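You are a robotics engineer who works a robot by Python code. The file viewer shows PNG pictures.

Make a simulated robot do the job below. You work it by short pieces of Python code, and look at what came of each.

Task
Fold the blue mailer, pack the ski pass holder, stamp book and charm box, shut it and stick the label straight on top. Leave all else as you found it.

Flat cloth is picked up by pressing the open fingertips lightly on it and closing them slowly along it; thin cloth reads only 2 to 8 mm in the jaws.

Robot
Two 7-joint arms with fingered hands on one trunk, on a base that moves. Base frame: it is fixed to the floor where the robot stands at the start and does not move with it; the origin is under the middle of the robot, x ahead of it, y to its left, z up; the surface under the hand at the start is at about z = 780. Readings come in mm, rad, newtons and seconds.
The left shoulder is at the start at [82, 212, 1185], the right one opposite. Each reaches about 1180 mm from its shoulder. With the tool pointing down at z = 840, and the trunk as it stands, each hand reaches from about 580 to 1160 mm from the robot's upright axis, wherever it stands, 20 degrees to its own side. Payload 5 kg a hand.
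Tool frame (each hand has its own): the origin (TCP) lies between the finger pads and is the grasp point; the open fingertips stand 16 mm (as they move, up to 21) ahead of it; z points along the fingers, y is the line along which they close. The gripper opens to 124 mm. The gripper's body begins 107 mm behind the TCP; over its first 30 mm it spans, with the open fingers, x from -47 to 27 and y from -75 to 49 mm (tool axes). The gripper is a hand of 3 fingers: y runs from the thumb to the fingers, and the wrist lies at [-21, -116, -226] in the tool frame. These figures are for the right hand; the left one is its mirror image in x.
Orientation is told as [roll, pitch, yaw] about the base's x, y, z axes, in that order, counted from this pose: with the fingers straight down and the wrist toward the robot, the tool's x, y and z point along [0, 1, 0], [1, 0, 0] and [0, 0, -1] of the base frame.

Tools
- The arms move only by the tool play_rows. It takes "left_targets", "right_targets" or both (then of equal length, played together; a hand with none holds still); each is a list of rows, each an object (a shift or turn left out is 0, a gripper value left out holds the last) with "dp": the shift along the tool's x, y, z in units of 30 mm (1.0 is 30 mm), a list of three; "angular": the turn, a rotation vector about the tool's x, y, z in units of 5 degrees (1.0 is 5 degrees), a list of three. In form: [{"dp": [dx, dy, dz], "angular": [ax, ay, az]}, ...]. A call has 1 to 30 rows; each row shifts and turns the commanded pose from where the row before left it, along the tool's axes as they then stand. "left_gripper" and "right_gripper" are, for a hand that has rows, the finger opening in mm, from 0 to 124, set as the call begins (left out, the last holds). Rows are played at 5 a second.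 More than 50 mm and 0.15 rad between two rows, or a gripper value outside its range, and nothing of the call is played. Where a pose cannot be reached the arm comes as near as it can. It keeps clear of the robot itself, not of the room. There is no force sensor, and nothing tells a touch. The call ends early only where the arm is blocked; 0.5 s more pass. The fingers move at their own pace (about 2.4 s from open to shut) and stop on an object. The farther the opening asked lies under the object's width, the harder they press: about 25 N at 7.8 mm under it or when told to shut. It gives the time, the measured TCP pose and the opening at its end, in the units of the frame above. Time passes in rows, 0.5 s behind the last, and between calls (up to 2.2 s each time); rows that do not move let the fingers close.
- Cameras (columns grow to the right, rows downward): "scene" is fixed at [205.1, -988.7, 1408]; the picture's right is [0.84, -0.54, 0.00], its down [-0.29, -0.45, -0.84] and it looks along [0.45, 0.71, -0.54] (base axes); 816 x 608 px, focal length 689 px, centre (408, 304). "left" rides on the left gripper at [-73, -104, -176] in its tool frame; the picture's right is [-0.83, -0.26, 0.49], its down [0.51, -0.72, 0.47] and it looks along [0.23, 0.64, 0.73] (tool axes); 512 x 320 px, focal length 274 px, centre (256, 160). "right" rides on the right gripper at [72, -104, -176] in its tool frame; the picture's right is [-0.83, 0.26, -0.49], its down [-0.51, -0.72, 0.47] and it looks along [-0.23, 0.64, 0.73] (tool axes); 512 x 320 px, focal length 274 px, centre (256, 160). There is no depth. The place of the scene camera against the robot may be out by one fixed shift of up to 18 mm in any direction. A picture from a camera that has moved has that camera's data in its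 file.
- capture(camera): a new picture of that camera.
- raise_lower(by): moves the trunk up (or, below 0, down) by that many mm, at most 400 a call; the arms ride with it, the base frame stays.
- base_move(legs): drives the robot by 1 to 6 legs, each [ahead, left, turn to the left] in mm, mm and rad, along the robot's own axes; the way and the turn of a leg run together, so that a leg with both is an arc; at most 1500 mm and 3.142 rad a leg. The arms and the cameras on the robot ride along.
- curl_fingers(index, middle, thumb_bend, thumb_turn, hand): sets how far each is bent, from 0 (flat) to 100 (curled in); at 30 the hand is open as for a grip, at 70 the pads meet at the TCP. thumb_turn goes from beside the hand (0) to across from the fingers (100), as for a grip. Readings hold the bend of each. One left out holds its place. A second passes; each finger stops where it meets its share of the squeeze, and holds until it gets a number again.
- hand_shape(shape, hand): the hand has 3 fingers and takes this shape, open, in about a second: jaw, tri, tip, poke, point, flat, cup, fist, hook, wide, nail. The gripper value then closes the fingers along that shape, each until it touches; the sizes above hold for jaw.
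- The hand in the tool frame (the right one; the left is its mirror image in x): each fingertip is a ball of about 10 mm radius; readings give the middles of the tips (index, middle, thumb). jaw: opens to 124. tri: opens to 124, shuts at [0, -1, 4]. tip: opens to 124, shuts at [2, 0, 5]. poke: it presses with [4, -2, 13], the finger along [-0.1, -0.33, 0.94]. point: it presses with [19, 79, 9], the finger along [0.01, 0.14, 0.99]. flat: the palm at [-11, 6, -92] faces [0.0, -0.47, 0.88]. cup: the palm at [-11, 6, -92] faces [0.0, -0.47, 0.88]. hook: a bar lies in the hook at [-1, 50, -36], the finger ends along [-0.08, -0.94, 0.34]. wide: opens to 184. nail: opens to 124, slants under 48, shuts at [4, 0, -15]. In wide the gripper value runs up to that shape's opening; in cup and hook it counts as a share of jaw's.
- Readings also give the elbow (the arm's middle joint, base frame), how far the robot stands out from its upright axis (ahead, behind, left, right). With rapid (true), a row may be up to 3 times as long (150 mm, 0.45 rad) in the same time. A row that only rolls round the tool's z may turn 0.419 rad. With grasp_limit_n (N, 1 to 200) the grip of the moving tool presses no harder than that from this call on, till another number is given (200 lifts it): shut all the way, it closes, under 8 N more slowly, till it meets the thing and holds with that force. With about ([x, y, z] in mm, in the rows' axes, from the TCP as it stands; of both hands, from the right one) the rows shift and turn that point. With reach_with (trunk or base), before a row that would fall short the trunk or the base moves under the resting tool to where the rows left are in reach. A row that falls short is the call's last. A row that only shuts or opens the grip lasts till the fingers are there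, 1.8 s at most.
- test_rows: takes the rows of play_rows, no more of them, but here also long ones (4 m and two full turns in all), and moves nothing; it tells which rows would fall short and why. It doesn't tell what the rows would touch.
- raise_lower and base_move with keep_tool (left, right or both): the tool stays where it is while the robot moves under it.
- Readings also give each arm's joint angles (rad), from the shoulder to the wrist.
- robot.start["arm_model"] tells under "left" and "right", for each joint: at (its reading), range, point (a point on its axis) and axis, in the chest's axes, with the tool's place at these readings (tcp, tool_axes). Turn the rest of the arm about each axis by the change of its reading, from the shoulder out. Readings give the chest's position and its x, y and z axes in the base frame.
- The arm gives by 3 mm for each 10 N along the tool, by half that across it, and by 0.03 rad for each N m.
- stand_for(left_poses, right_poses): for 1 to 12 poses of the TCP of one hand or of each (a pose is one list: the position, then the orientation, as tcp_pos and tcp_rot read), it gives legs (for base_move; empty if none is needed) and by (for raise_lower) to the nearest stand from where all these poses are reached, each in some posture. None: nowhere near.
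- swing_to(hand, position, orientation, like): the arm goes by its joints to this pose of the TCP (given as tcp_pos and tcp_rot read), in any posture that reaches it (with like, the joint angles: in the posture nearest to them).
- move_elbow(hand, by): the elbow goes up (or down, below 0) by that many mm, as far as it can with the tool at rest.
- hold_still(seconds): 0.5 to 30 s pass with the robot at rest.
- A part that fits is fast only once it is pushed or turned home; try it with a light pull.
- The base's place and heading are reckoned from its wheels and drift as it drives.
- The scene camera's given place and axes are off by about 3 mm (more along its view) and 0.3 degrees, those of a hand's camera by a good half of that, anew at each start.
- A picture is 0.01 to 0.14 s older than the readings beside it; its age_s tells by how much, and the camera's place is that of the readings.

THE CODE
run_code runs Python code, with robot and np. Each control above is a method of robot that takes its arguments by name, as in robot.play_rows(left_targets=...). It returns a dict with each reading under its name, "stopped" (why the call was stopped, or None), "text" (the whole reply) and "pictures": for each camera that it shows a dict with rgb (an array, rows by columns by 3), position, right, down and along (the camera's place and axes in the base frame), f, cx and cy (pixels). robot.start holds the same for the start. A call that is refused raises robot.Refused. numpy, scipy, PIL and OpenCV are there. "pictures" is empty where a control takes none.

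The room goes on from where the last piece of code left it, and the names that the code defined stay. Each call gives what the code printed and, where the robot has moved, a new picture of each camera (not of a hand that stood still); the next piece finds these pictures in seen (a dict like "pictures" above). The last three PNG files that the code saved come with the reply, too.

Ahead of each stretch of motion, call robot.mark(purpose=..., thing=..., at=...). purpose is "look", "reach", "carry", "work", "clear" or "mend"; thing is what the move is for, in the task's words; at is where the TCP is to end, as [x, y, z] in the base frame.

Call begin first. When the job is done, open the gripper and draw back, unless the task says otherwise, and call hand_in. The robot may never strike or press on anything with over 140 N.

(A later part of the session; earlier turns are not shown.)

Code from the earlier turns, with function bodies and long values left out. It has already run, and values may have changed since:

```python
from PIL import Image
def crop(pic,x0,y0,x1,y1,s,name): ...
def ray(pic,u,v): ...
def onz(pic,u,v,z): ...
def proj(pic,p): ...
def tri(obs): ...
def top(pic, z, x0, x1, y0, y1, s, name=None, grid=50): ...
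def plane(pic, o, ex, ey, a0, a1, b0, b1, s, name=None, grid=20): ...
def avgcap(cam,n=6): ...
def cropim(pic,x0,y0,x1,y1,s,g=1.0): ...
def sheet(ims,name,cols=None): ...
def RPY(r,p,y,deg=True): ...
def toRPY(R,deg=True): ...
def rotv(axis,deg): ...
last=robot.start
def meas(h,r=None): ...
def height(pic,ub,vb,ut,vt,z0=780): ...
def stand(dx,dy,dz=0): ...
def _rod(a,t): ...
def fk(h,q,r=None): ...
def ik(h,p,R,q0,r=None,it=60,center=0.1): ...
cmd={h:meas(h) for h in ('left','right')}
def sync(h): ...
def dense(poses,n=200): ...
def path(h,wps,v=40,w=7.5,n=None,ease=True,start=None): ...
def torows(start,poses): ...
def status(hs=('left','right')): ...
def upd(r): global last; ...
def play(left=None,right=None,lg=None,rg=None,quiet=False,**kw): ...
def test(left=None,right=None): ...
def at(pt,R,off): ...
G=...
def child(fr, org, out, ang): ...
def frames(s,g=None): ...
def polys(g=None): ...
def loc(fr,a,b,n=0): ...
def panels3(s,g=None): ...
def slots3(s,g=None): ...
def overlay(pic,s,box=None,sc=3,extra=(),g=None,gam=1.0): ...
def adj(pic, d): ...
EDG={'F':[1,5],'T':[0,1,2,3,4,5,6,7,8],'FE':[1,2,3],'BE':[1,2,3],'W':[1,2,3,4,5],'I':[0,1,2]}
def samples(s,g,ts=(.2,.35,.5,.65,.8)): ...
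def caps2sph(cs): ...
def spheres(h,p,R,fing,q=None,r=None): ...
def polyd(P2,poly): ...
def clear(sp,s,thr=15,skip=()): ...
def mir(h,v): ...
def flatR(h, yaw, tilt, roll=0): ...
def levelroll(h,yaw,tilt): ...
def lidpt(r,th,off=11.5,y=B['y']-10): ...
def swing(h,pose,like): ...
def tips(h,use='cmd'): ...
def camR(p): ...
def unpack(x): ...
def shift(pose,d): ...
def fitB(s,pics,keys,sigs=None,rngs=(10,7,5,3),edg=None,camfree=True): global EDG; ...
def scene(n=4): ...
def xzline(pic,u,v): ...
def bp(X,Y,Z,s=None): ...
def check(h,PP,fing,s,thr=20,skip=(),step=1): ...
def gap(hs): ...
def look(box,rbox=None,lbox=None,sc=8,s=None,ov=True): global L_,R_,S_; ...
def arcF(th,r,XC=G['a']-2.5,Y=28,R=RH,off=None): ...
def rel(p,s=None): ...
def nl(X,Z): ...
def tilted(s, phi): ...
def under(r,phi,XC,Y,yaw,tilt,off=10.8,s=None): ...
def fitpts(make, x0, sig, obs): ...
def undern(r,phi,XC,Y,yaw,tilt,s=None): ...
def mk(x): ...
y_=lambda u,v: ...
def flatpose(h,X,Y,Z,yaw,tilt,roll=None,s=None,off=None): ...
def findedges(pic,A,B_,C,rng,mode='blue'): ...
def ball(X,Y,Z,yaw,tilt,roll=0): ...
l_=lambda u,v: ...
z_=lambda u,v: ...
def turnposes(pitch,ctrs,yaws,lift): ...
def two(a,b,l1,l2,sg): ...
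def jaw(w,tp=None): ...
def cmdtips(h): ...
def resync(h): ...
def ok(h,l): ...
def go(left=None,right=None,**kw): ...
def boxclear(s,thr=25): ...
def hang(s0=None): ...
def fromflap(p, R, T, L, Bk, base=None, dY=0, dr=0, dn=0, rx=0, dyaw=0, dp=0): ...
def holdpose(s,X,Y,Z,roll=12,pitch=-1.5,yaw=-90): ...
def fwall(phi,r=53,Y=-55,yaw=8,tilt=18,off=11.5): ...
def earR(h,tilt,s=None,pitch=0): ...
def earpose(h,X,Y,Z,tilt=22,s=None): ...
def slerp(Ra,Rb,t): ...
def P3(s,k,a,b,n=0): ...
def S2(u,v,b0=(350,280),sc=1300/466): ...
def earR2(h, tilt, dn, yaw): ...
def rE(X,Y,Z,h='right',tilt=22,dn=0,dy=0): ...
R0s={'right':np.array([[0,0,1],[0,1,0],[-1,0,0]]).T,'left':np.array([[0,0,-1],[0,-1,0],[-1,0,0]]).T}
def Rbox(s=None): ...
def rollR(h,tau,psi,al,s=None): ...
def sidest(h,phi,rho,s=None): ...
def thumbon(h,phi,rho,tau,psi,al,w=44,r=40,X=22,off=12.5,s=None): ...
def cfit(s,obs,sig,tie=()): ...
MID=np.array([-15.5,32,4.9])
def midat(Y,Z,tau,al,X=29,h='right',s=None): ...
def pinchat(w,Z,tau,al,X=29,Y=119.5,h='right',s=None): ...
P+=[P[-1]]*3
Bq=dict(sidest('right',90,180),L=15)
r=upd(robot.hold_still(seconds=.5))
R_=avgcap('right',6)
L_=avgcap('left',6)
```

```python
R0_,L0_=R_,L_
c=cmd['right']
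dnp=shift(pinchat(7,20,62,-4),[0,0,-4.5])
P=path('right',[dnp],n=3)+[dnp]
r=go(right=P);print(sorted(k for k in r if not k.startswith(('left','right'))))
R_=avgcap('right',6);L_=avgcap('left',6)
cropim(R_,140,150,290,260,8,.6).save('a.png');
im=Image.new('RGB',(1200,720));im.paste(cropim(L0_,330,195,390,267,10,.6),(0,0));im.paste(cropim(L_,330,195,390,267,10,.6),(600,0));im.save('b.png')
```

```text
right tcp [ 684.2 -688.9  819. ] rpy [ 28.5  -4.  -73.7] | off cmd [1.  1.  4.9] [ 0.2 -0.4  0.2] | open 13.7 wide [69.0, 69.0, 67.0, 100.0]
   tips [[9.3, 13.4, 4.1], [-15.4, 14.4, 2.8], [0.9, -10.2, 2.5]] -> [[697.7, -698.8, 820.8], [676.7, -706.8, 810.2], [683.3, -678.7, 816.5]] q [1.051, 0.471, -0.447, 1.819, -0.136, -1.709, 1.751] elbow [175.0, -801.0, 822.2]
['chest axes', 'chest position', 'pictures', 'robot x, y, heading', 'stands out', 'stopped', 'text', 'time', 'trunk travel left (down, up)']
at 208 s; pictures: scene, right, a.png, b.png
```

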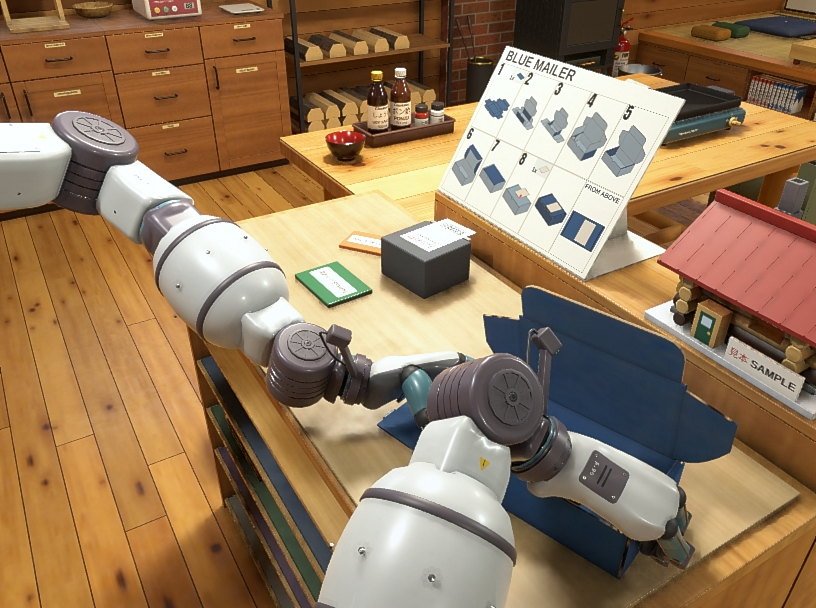

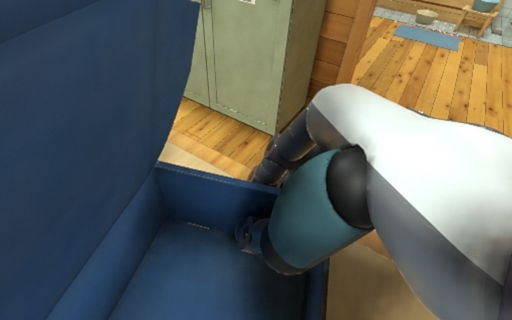

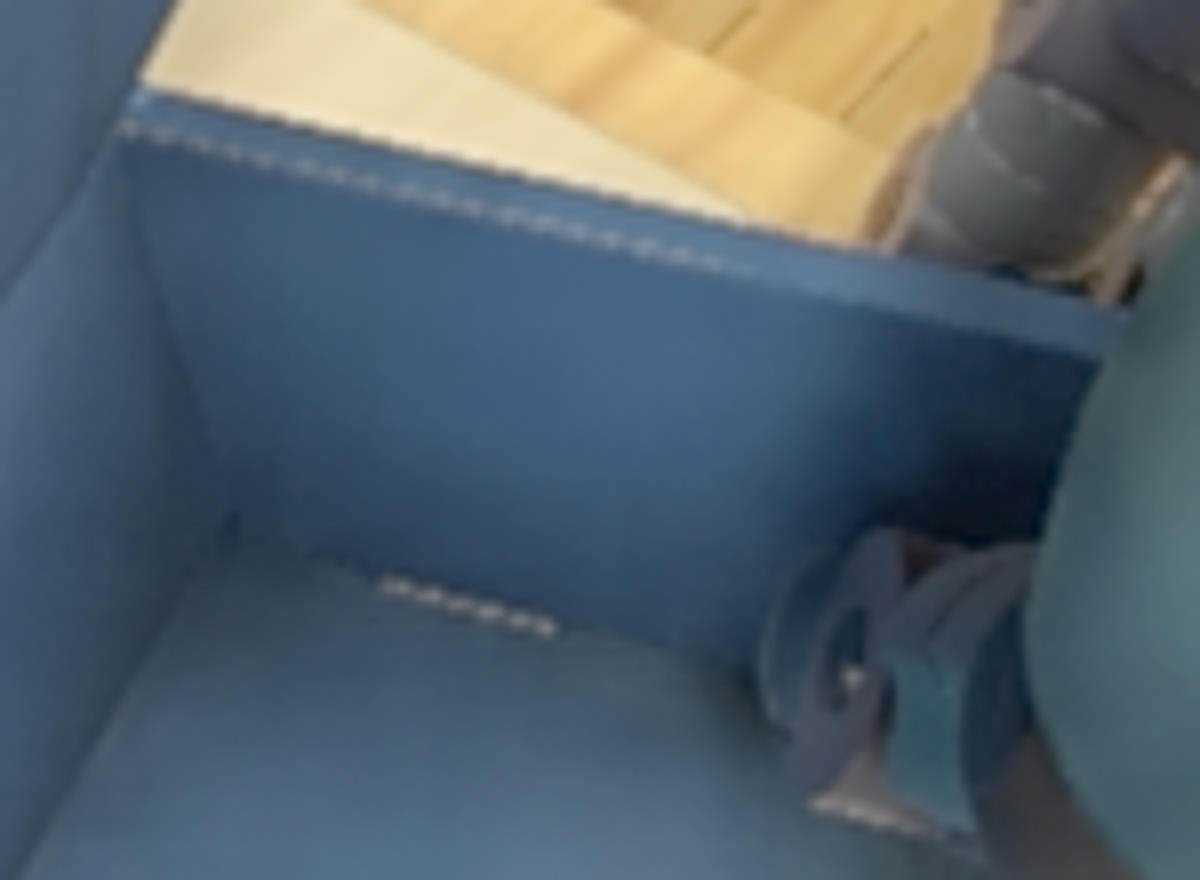

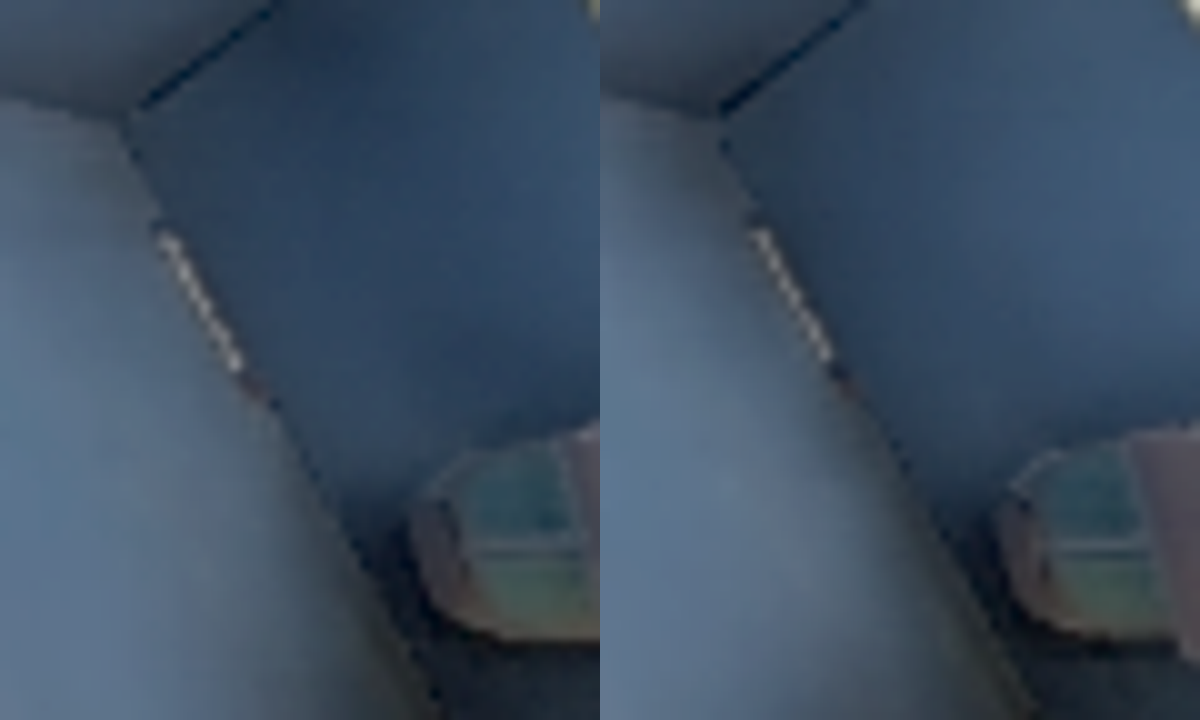

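```python
L1_=L_
r=go(right=[dnp]*3+[pinchat(7,20,62,0)],rg=30)
print(rel(tips('right','meas')).round(1).tolist())
R_=avgcap('right',6);L_=avgcap('left',6)
cropim(R_,140,150,290,260,8,.6).save('a.png');
im=Image.new('RGB',(1200,900));im.paste(cropim(L1_,330,195,405,307,8,.6),(0,0));im.paste(cropim(L_,330,195,405,307,8,.6),(600,0));im.save('b.png')
```

```text
right tcp [ 683.1 -690.1  818.6] rpy [ 28.1   0.  -73.8] | off cmd [-0.3  0.6 -1. ] [ 0.  -0.   0.1] | open 30.7 wide [60.0, 61.0, 60.0, 100.0]
   tips [[8.5, 24.9, 5.7], [-14.9, 23.9, 5.3], [-0.3, -26.7, 3.0]] -> [[699.8, -711.2, 817.6], [679.6, -716.0, 806.9], [676.8, -664.1, 815.8]] q [1.047, 0.463, -0.405, 1.82, -0.077, -1.719, 1.74] elbow [174.5, -797.7, 823.1]
[[7.5, 130.2, 29.6], [28.3, 129.3, 18.9], [16.6, 78.7, 27.8]]
at 211 s; pictures: scene, right, a.png, b.png
```

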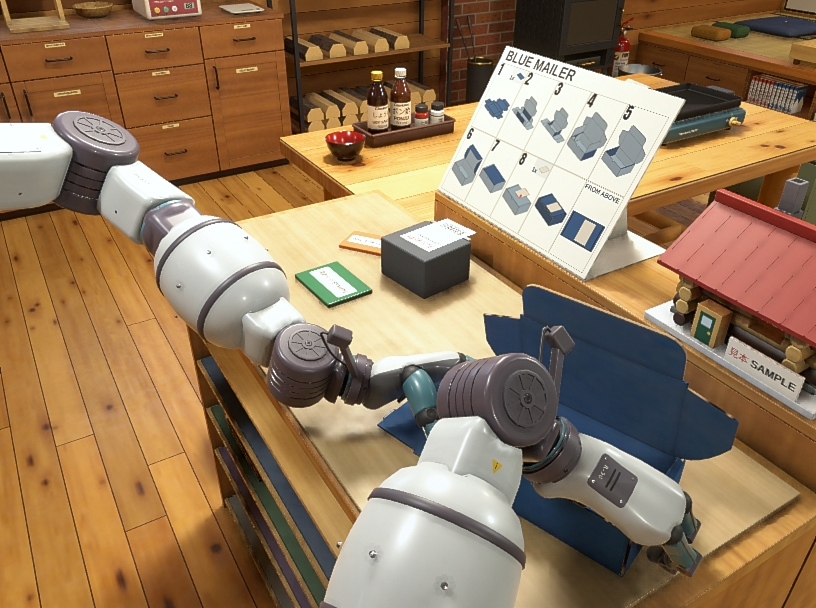

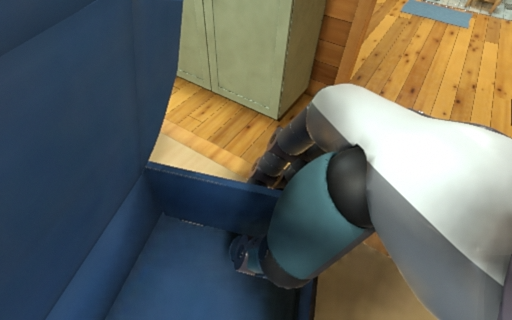

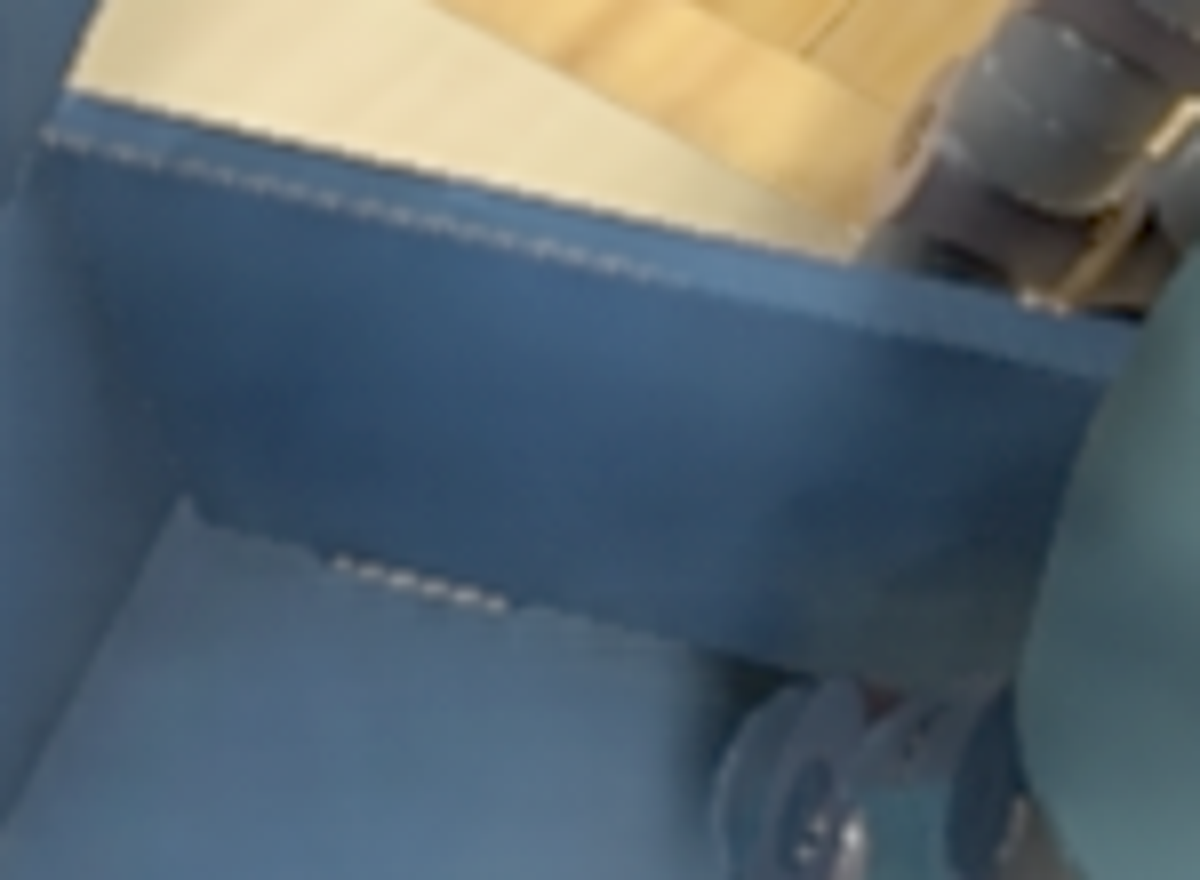

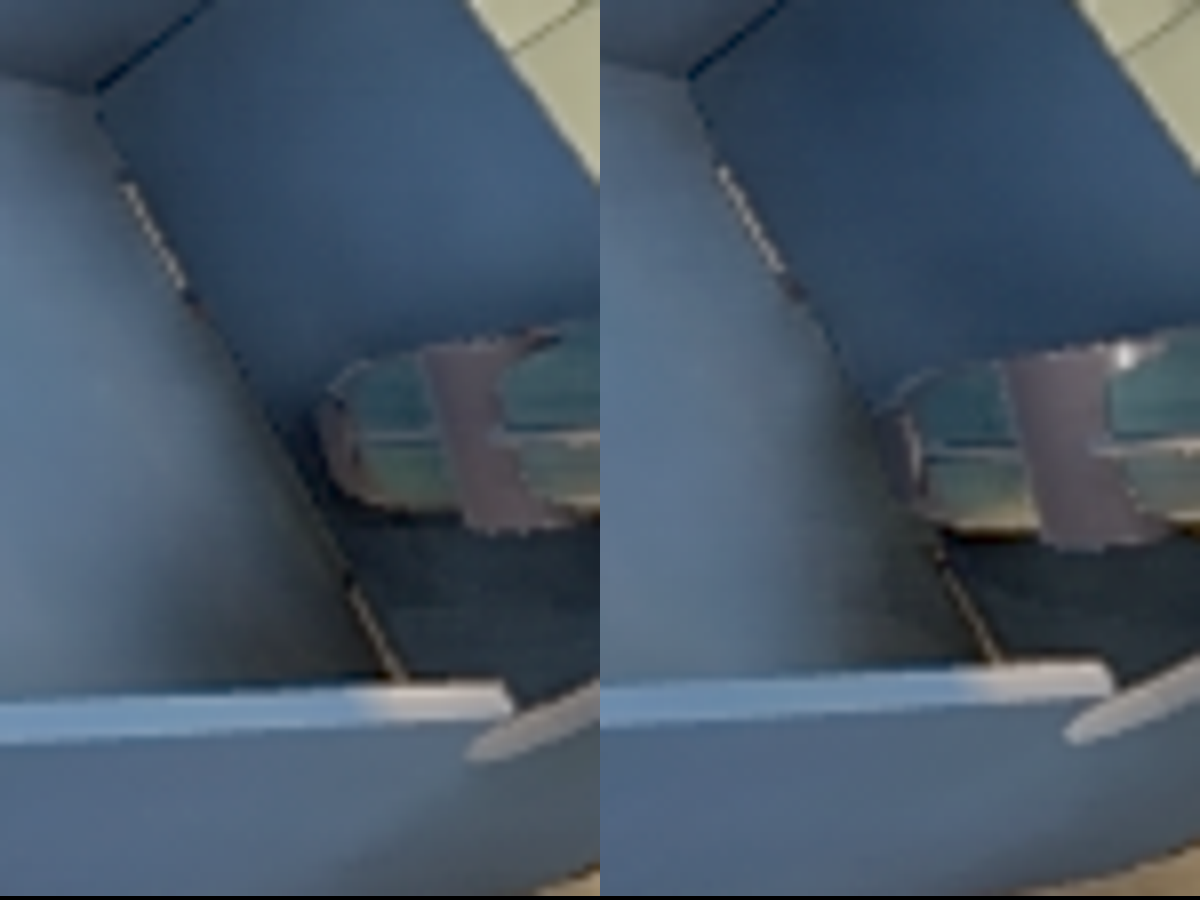

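```python
B=dict(Bq,F=89,B=89,L=15,**{'FE+':90,'BE+':90,'FE-':88,'BE-':80})
S_=scene()
B,ps=fitB(B,[S_,L_],['L'],rngs=(10,6,4,3),edg={'T':EDG['T'],'W':EDG['W']})
YB=B['yaw']+180
def lidpt(Lang,r,Y,off=12): return loc(frames(dict(B,L=Lang))['L'],r,Y,off)
TIP30=np.array([-4,25,5])
Rp=RPY(12,-40,YB)
c=cmd['right']
up=shift(c,-c[1][:,2]*62)
wp=[up,at(bp(25,85,135),slerp(c[1],Rp,.45),TIP30),at(lidpt(B['L']+9,103,48),Rp,TIP30)]
P1=path('right',wp,v=25,w=8);print(len(P1))
check('right',P1,jaw(30),B,thr=10)
push=[at(lidpt(a,103,48),Rp,TIP30) for a in np.linspace(B['L'],-36,8)]
for ps_,a in zip(push[::3]+push[-1:],list(np.linspace(B['L'],-36,8))[::3]+[-36]):print(round(a),clear(spheres('right',*ps_,jaw(30)),dict(B,L=a),10))
Rf=RPY(33,0,YB);pf=(bp(66,40,43),Rf)
print(clear(spheres('right',*pf,jaw(40)),dict(B,L=-10),14))
test(right=P1+path('right',push,v=14,start=P1[-1]))
```

```text
fit [51, 45] rms 0.69 {'L': 15.2}
16
0 [ 677.3 -692.9  830.7] 0.0 {('index', 'O+'): 9.9, ('middle', 'O+'): 9.9, ('thumb', 'R+'): 9.8, ('thumb', 'I+'): 7.9}
14 [ 673.1 -630.4  930.7] 0.0 {('middle', 'L'): 8.1, ('middle', 'T'): 7.3}
15 [ 675.8 -629.5  930.8] 0.0 {('middle', 'L'): 4.8, ('middle', 'T'): 3.7}
15 {('index', 'L'): 3.8, ('middle', 'L'): -6.0, ('index', 'T'): -2.6, ('middle', 'T'): -12.0}
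-7 {('index', 'L'): 4.8, ('middle', 'L'): 0.7, ('middle', 'T'): 1.7}
-29 {('index', 'L'): 5.4, ('middle', 'L'): 0.2}
-36 {('index', 'L'): 5.5, ('middle', 'L'): 0.1}
{('middle', 'R+'): 12.5, ('middle', 'I+'): 11.9}
right 25 every row is in reach
right fingertips at the last pose, as now bent (base frame): [[794.0, -585.0, 943.0], [802.0, -606.0, 939.0], [758.0, -604.0, 911.0]]
at 211 s; pictures: scene
```

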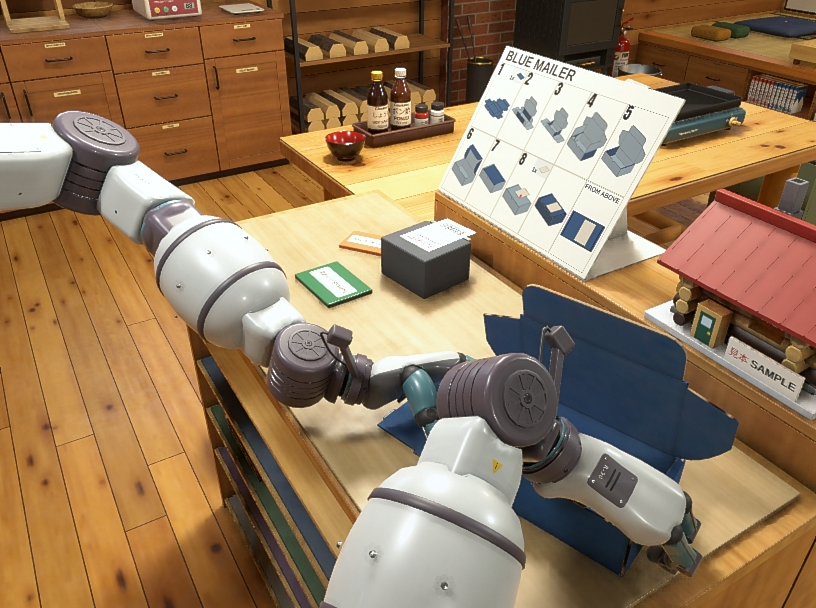

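```python
import inspect
status()
print(B)
print(G)
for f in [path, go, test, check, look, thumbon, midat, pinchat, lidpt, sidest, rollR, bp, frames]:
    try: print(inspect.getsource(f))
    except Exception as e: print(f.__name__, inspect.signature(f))
print(P1)
print(push)
print(pf)
```

```text
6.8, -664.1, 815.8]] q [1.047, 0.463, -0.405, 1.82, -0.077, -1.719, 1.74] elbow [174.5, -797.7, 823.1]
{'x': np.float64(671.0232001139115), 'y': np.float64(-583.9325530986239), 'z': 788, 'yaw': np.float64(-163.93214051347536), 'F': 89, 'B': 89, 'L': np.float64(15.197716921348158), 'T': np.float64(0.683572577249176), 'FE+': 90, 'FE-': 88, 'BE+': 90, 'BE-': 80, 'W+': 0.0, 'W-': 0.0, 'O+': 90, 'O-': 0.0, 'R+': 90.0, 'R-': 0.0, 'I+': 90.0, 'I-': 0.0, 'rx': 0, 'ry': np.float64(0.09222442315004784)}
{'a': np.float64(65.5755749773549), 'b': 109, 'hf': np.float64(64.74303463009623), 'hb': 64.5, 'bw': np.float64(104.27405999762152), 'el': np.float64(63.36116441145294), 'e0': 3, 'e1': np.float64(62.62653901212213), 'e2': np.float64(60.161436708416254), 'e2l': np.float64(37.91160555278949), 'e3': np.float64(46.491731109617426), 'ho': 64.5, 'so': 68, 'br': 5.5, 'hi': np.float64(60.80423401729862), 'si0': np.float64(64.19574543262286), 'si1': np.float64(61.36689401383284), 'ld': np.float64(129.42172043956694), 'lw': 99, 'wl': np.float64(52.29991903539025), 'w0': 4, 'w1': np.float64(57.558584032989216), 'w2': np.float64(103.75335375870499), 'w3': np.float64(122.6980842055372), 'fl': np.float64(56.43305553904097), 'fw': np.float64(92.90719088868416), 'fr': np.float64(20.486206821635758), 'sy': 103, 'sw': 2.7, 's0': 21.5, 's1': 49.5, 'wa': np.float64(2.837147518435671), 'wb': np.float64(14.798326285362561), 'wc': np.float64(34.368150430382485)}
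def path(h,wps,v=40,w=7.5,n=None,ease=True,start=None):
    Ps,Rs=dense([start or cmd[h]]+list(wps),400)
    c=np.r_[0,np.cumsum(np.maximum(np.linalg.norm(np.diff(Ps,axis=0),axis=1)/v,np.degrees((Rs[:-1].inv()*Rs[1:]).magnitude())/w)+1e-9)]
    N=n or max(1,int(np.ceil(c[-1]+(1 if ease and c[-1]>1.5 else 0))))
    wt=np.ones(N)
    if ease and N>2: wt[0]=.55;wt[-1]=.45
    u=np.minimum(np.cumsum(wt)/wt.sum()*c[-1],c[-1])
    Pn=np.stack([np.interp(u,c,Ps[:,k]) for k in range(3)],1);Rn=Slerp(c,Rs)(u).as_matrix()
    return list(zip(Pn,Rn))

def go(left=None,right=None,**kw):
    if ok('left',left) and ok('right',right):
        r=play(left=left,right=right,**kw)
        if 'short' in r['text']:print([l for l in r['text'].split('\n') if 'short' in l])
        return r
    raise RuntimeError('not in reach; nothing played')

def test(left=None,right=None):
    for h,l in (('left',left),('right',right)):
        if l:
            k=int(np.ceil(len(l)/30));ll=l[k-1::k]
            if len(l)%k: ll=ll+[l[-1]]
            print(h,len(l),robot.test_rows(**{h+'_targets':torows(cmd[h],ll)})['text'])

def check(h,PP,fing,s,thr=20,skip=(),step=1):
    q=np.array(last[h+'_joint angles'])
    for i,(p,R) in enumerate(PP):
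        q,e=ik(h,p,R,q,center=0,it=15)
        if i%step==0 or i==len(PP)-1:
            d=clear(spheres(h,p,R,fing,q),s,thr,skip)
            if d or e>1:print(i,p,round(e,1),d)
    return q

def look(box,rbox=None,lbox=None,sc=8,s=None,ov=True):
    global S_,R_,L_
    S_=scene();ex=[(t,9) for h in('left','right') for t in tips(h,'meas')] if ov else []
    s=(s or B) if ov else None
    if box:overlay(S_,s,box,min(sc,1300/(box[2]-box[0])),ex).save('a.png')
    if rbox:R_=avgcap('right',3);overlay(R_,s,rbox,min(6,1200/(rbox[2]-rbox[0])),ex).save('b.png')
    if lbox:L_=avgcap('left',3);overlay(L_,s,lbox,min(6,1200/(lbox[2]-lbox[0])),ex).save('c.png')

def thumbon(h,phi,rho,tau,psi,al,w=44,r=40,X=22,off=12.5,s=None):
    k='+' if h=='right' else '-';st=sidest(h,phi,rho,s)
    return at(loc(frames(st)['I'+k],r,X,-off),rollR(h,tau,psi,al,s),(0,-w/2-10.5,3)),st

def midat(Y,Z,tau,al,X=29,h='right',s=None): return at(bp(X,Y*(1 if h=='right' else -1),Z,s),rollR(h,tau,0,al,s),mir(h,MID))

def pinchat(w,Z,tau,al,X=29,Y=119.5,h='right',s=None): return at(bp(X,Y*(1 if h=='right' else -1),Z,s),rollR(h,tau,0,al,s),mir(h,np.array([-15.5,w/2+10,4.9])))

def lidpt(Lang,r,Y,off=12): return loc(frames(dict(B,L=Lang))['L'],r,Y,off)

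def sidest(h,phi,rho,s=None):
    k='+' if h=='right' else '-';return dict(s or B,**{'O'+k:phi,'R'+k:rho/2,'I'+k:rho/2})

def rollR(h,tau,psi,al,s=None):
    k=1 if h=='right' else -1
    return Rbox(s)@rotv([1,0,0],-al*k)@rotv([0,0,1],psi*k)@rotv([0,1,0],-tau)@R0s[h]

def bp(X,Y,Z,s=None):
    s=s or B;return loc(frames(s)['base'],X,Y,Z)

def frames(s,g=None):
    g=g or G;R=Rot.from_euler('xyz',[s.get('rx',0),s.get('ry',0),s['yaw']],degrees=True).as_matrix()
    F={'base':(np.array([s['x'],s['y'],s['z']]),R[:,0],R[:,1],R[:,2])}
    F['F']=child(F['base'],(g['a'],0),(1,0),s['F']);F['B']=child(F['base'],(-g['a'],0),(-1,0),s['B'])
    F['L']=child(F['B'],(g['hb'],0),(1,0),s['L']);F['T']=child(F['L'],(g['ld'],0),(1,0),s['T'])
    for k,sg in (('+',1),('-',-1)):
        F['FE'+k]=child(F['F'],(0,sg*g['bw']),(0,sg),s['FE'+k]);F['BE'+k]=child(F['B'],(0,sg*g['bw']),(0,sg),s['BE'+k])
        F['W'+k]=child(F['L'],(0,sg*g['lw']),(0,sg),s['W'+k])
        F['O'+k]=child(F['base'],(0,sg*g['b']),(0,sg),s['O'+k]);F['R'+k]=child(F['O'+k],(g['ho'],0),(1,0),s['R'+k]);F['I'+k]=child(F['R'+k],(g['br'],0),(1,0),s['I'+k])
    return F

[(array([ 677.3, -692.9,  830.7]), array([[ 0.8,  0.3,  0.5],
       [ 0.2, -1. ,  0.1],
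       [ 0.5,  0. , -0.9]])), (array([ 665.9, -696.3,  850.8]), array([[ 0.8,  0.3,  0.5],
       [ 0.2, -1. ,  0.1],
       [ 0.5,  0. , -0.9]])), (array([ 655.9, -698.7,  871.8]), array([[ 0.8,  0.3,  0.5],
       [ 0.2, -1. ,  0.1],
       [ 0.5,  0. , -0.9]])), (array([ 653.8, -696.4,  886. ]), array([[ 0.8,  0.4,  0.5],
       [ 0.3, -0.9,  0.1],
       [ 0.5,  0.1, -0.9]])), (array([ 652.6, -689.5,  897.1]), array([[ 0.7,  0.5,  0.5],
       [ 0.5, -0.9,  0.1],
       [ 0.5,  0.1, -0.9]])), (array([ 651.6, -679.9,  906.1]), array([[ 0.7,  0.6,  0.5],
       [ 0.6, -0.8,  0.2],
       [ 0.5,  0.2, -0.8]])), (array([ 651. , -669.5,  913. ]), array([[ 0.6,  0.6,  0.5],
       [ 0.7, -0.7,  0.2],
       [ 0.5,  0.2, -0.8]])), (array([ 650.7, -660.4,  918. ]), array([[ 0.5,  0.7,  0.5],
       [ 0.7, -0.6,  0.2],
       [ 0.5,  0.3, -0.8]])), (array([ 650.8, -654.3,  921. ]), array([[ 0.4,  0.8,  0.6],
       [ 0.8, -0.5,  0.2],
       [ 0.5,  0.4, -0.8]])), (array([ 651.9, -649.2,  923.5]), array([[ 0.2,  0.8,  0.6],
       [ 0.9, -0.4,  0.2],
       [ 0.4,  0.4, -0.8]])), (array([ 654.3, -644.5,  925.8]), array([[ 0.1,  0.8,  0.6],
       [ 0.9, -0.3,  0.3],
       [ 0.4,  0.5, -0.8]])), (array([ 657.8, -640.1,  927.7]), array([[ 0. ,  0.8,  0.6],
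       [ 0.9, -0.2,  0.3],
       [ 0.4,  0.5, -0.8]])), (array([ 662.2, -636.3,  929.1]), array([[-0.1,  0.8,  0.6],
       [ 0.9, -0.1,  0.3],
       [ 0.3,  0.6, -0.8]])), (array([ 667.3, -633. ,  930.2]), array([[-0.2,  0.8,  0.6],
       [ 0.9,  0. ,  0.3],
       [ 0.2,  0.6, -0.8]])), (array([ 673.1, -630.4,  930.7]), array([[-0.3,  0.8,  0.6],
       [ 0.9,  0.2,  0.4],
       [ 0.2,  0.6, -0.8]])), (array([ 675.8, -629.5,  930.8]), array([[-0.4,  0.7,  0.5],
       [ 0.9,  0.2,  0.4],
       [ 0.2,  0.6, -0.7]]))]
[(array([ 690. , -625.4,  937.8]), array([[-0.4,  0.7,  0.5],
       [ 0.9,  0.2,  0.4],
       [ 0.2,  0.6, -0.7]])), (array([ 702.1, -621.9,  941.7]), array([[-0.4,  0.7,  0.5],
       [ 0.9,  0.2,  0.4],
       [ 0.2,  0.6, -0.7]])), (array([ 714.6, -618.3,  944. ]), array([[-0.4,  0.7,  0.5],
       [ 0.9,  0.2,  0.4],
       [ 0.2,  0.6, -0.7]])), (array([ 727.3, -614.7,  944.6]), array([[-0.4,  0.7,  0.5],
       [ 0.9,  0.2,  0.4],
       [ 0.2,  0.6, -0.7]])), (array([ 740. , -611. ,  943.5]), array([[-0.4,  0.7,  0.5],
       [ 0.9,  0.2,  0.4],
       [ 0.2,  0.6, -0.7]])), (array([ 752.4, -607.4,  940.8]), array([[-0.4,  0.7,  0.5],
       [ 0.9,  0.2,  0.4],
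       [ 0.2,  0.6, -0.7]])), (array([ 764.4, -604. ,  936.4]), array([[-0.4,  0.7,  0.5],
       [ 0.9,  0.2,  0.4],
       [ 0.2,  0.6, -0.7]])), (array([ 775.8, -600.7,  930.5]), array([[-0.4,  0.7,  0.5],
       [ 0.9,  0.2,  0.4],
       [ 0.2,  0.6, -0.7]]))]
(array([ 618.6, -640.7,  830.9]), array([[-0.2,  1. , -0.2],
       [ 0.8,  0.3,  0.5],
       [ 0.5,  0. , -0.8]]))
at 211 s; pictures: none, as the robot has not moved
```

```python
look((250,150,816,608),rbox=(0,0,512,320),lbox=(0,0,512,320))
for h in ('left','right'): print(h, meas(h)[0], toRPY(meas(h)[1]), tips(h,'meas'))
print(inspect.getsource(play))
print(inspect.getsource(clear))
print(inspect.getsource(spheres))
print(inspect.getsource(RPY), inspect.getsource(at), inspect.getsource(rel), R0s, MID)
```

```text
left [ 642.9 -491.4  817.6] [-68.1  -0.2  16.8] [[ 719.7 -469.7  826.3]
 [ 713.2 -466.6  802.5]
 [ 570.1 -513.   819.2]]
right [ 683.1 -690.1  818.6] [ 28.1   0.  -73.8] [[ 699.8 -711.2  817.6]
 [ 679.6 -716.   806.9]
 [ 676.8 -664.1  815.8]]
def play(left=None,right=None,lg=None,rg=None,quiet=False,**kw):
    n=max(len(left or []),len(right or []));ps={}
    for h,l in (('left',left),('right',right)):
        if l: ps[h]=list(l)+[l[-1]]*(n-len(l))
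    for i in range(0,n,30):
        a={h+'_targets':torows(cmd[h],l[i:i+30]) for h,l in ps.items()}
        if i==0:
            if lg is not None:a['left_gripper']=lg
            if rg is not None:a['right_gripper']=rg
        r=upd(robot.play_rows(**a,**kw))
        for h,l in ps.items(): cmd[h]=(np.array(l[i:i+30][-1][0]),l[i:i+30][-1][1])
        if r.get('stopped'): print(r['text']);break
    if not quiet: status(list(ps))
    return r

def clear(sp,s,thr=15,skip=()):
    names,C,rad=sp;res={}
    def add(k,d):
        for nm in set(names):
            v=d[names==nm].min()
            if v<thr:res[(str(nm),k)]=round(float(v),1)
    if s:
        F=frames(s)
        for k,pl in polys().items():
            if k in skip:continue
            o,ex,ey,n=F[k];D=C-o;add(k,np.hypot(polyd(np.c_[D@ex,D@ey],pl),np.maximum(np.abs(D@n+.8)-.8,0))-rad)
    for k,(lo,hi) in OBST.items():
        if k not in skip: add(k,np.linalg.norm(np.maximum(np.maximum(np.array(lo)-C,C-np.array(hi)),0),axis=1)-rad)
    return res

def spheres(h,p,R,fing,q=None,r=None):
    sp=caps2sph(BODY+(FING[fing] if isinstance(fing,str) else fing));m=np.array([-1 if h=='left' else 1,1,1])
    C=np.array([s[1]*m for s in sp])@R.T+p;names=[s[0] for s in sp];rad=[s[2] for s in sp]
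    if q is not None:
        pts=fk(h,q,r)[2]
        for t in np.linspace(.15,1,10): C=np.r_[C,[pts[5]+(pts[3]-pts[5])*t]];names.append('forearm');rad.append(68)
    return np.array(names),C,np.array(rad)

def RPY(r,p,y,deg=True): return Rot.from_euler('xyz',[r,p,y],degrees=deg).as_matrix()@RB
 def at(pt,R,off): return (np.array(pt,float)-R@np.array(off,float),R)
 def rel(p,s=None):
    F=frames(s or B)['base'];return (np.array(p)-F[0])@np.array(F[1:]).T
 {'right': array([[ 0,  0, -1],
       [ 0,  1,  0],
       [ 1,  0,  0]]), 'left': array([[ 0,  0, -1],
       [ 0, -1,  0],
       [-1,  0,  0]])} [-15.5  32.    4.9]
at 211 s; pictures: a.png, b.png, c.png
```

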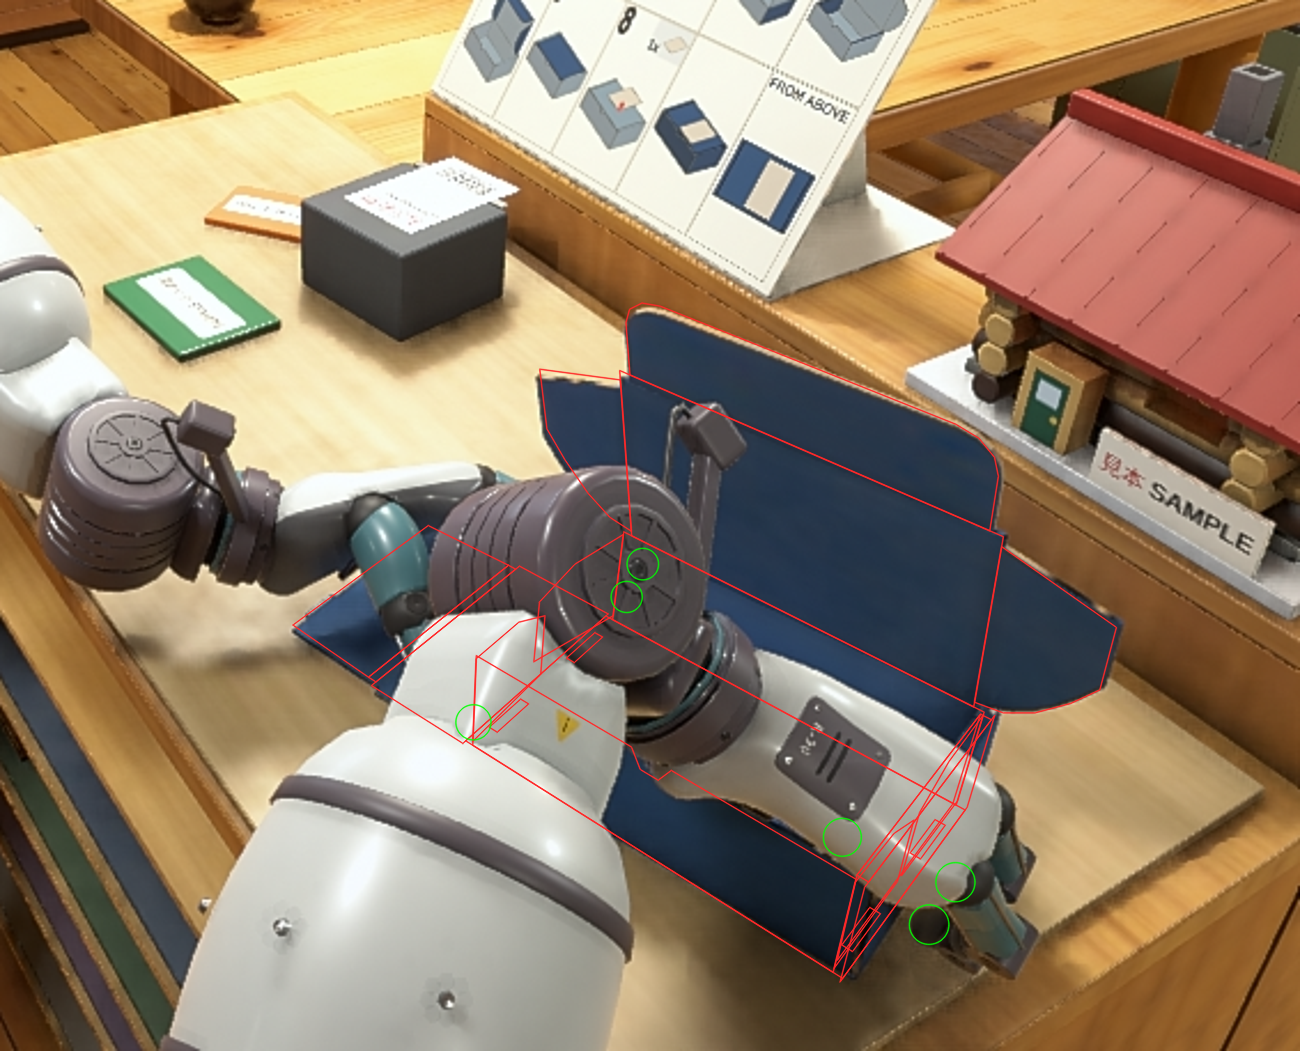

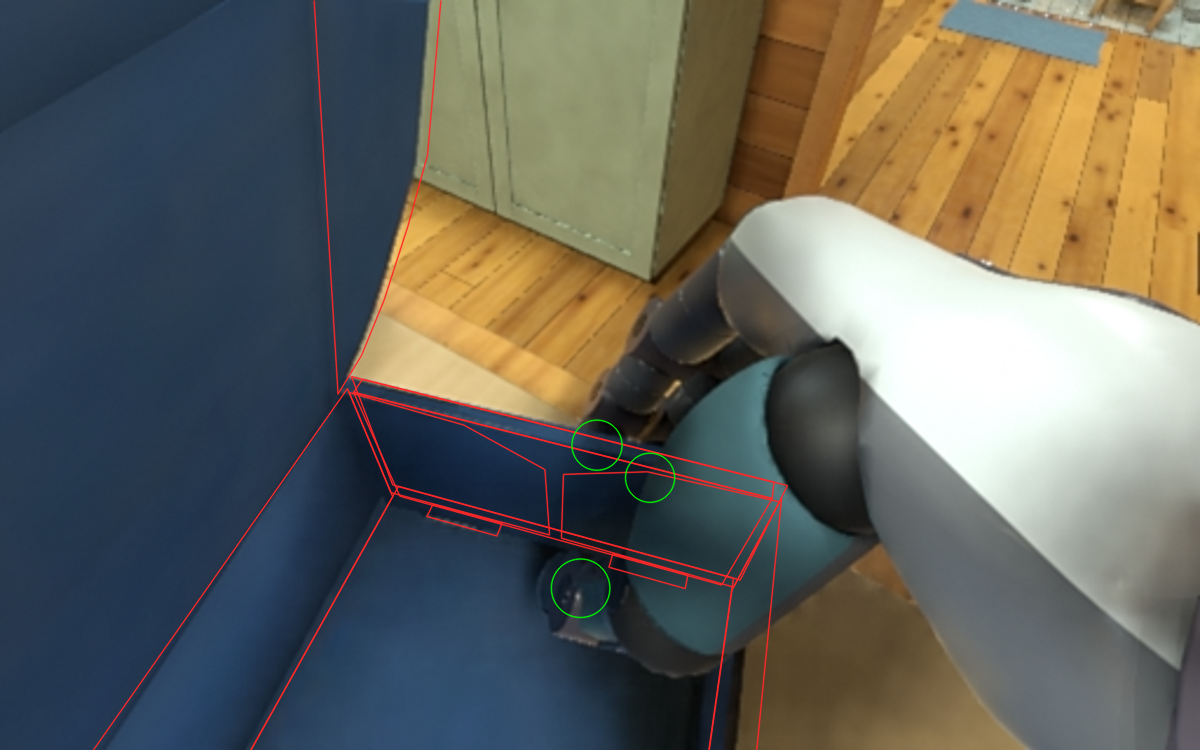

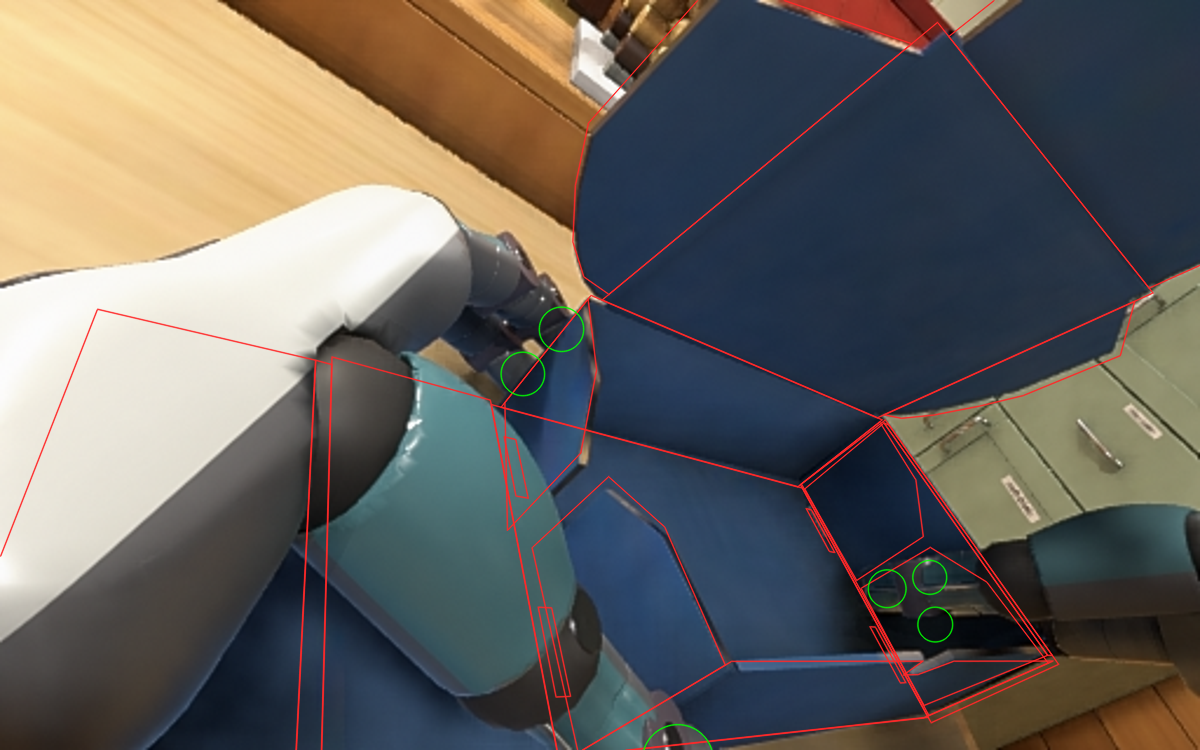

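```python
print(toRPY(push[0][1]), [rel(t) for t in tips('left','meas')], last['left_opening'] if 'left_opening' in last else [k for k in last])
robot.mark(purpose='reach',thing='blue mailer lid',at=[float(v) for v in P1[-1][0]])
r=go(right=P1)
look((250,150,816,608),rbox=(0,0,512,320),lbox=(0,0,512,320))
```

```text
[ 12.  -40.   16.1] [array([-78.4, -96.3,  38.2]), array([ -73. , -101.1,   14.4]), array([ 77.3, -96.1,  31.3])] 137.3
right tcp [ 675.3 -629.4  931.5] rpy [ 12.1 -39.9  16.4] | off cmd [-0.5  0.1  0.7] [0.1 0.1 0.4] | open 30.7 wide [60.0, 61.0, 60.0, 100.0]
   tips [[8.5, 24.9, 5.7], [-14.9, 23.9, 5.3], [-0.3, -26.7, 3.0]] -> [[693.3, -614.2, 944.6], [701.8, -635.6, 940.4], [657.4, -634.3, 912.1]] q [1.185, 1.058, -0.763, 1.916, 0.583, -0.367, 0.77] elbow [109.8, -1007.0, 995.4]
at 215 s; pictures: scene, right, a.png, b.png, c.png
```

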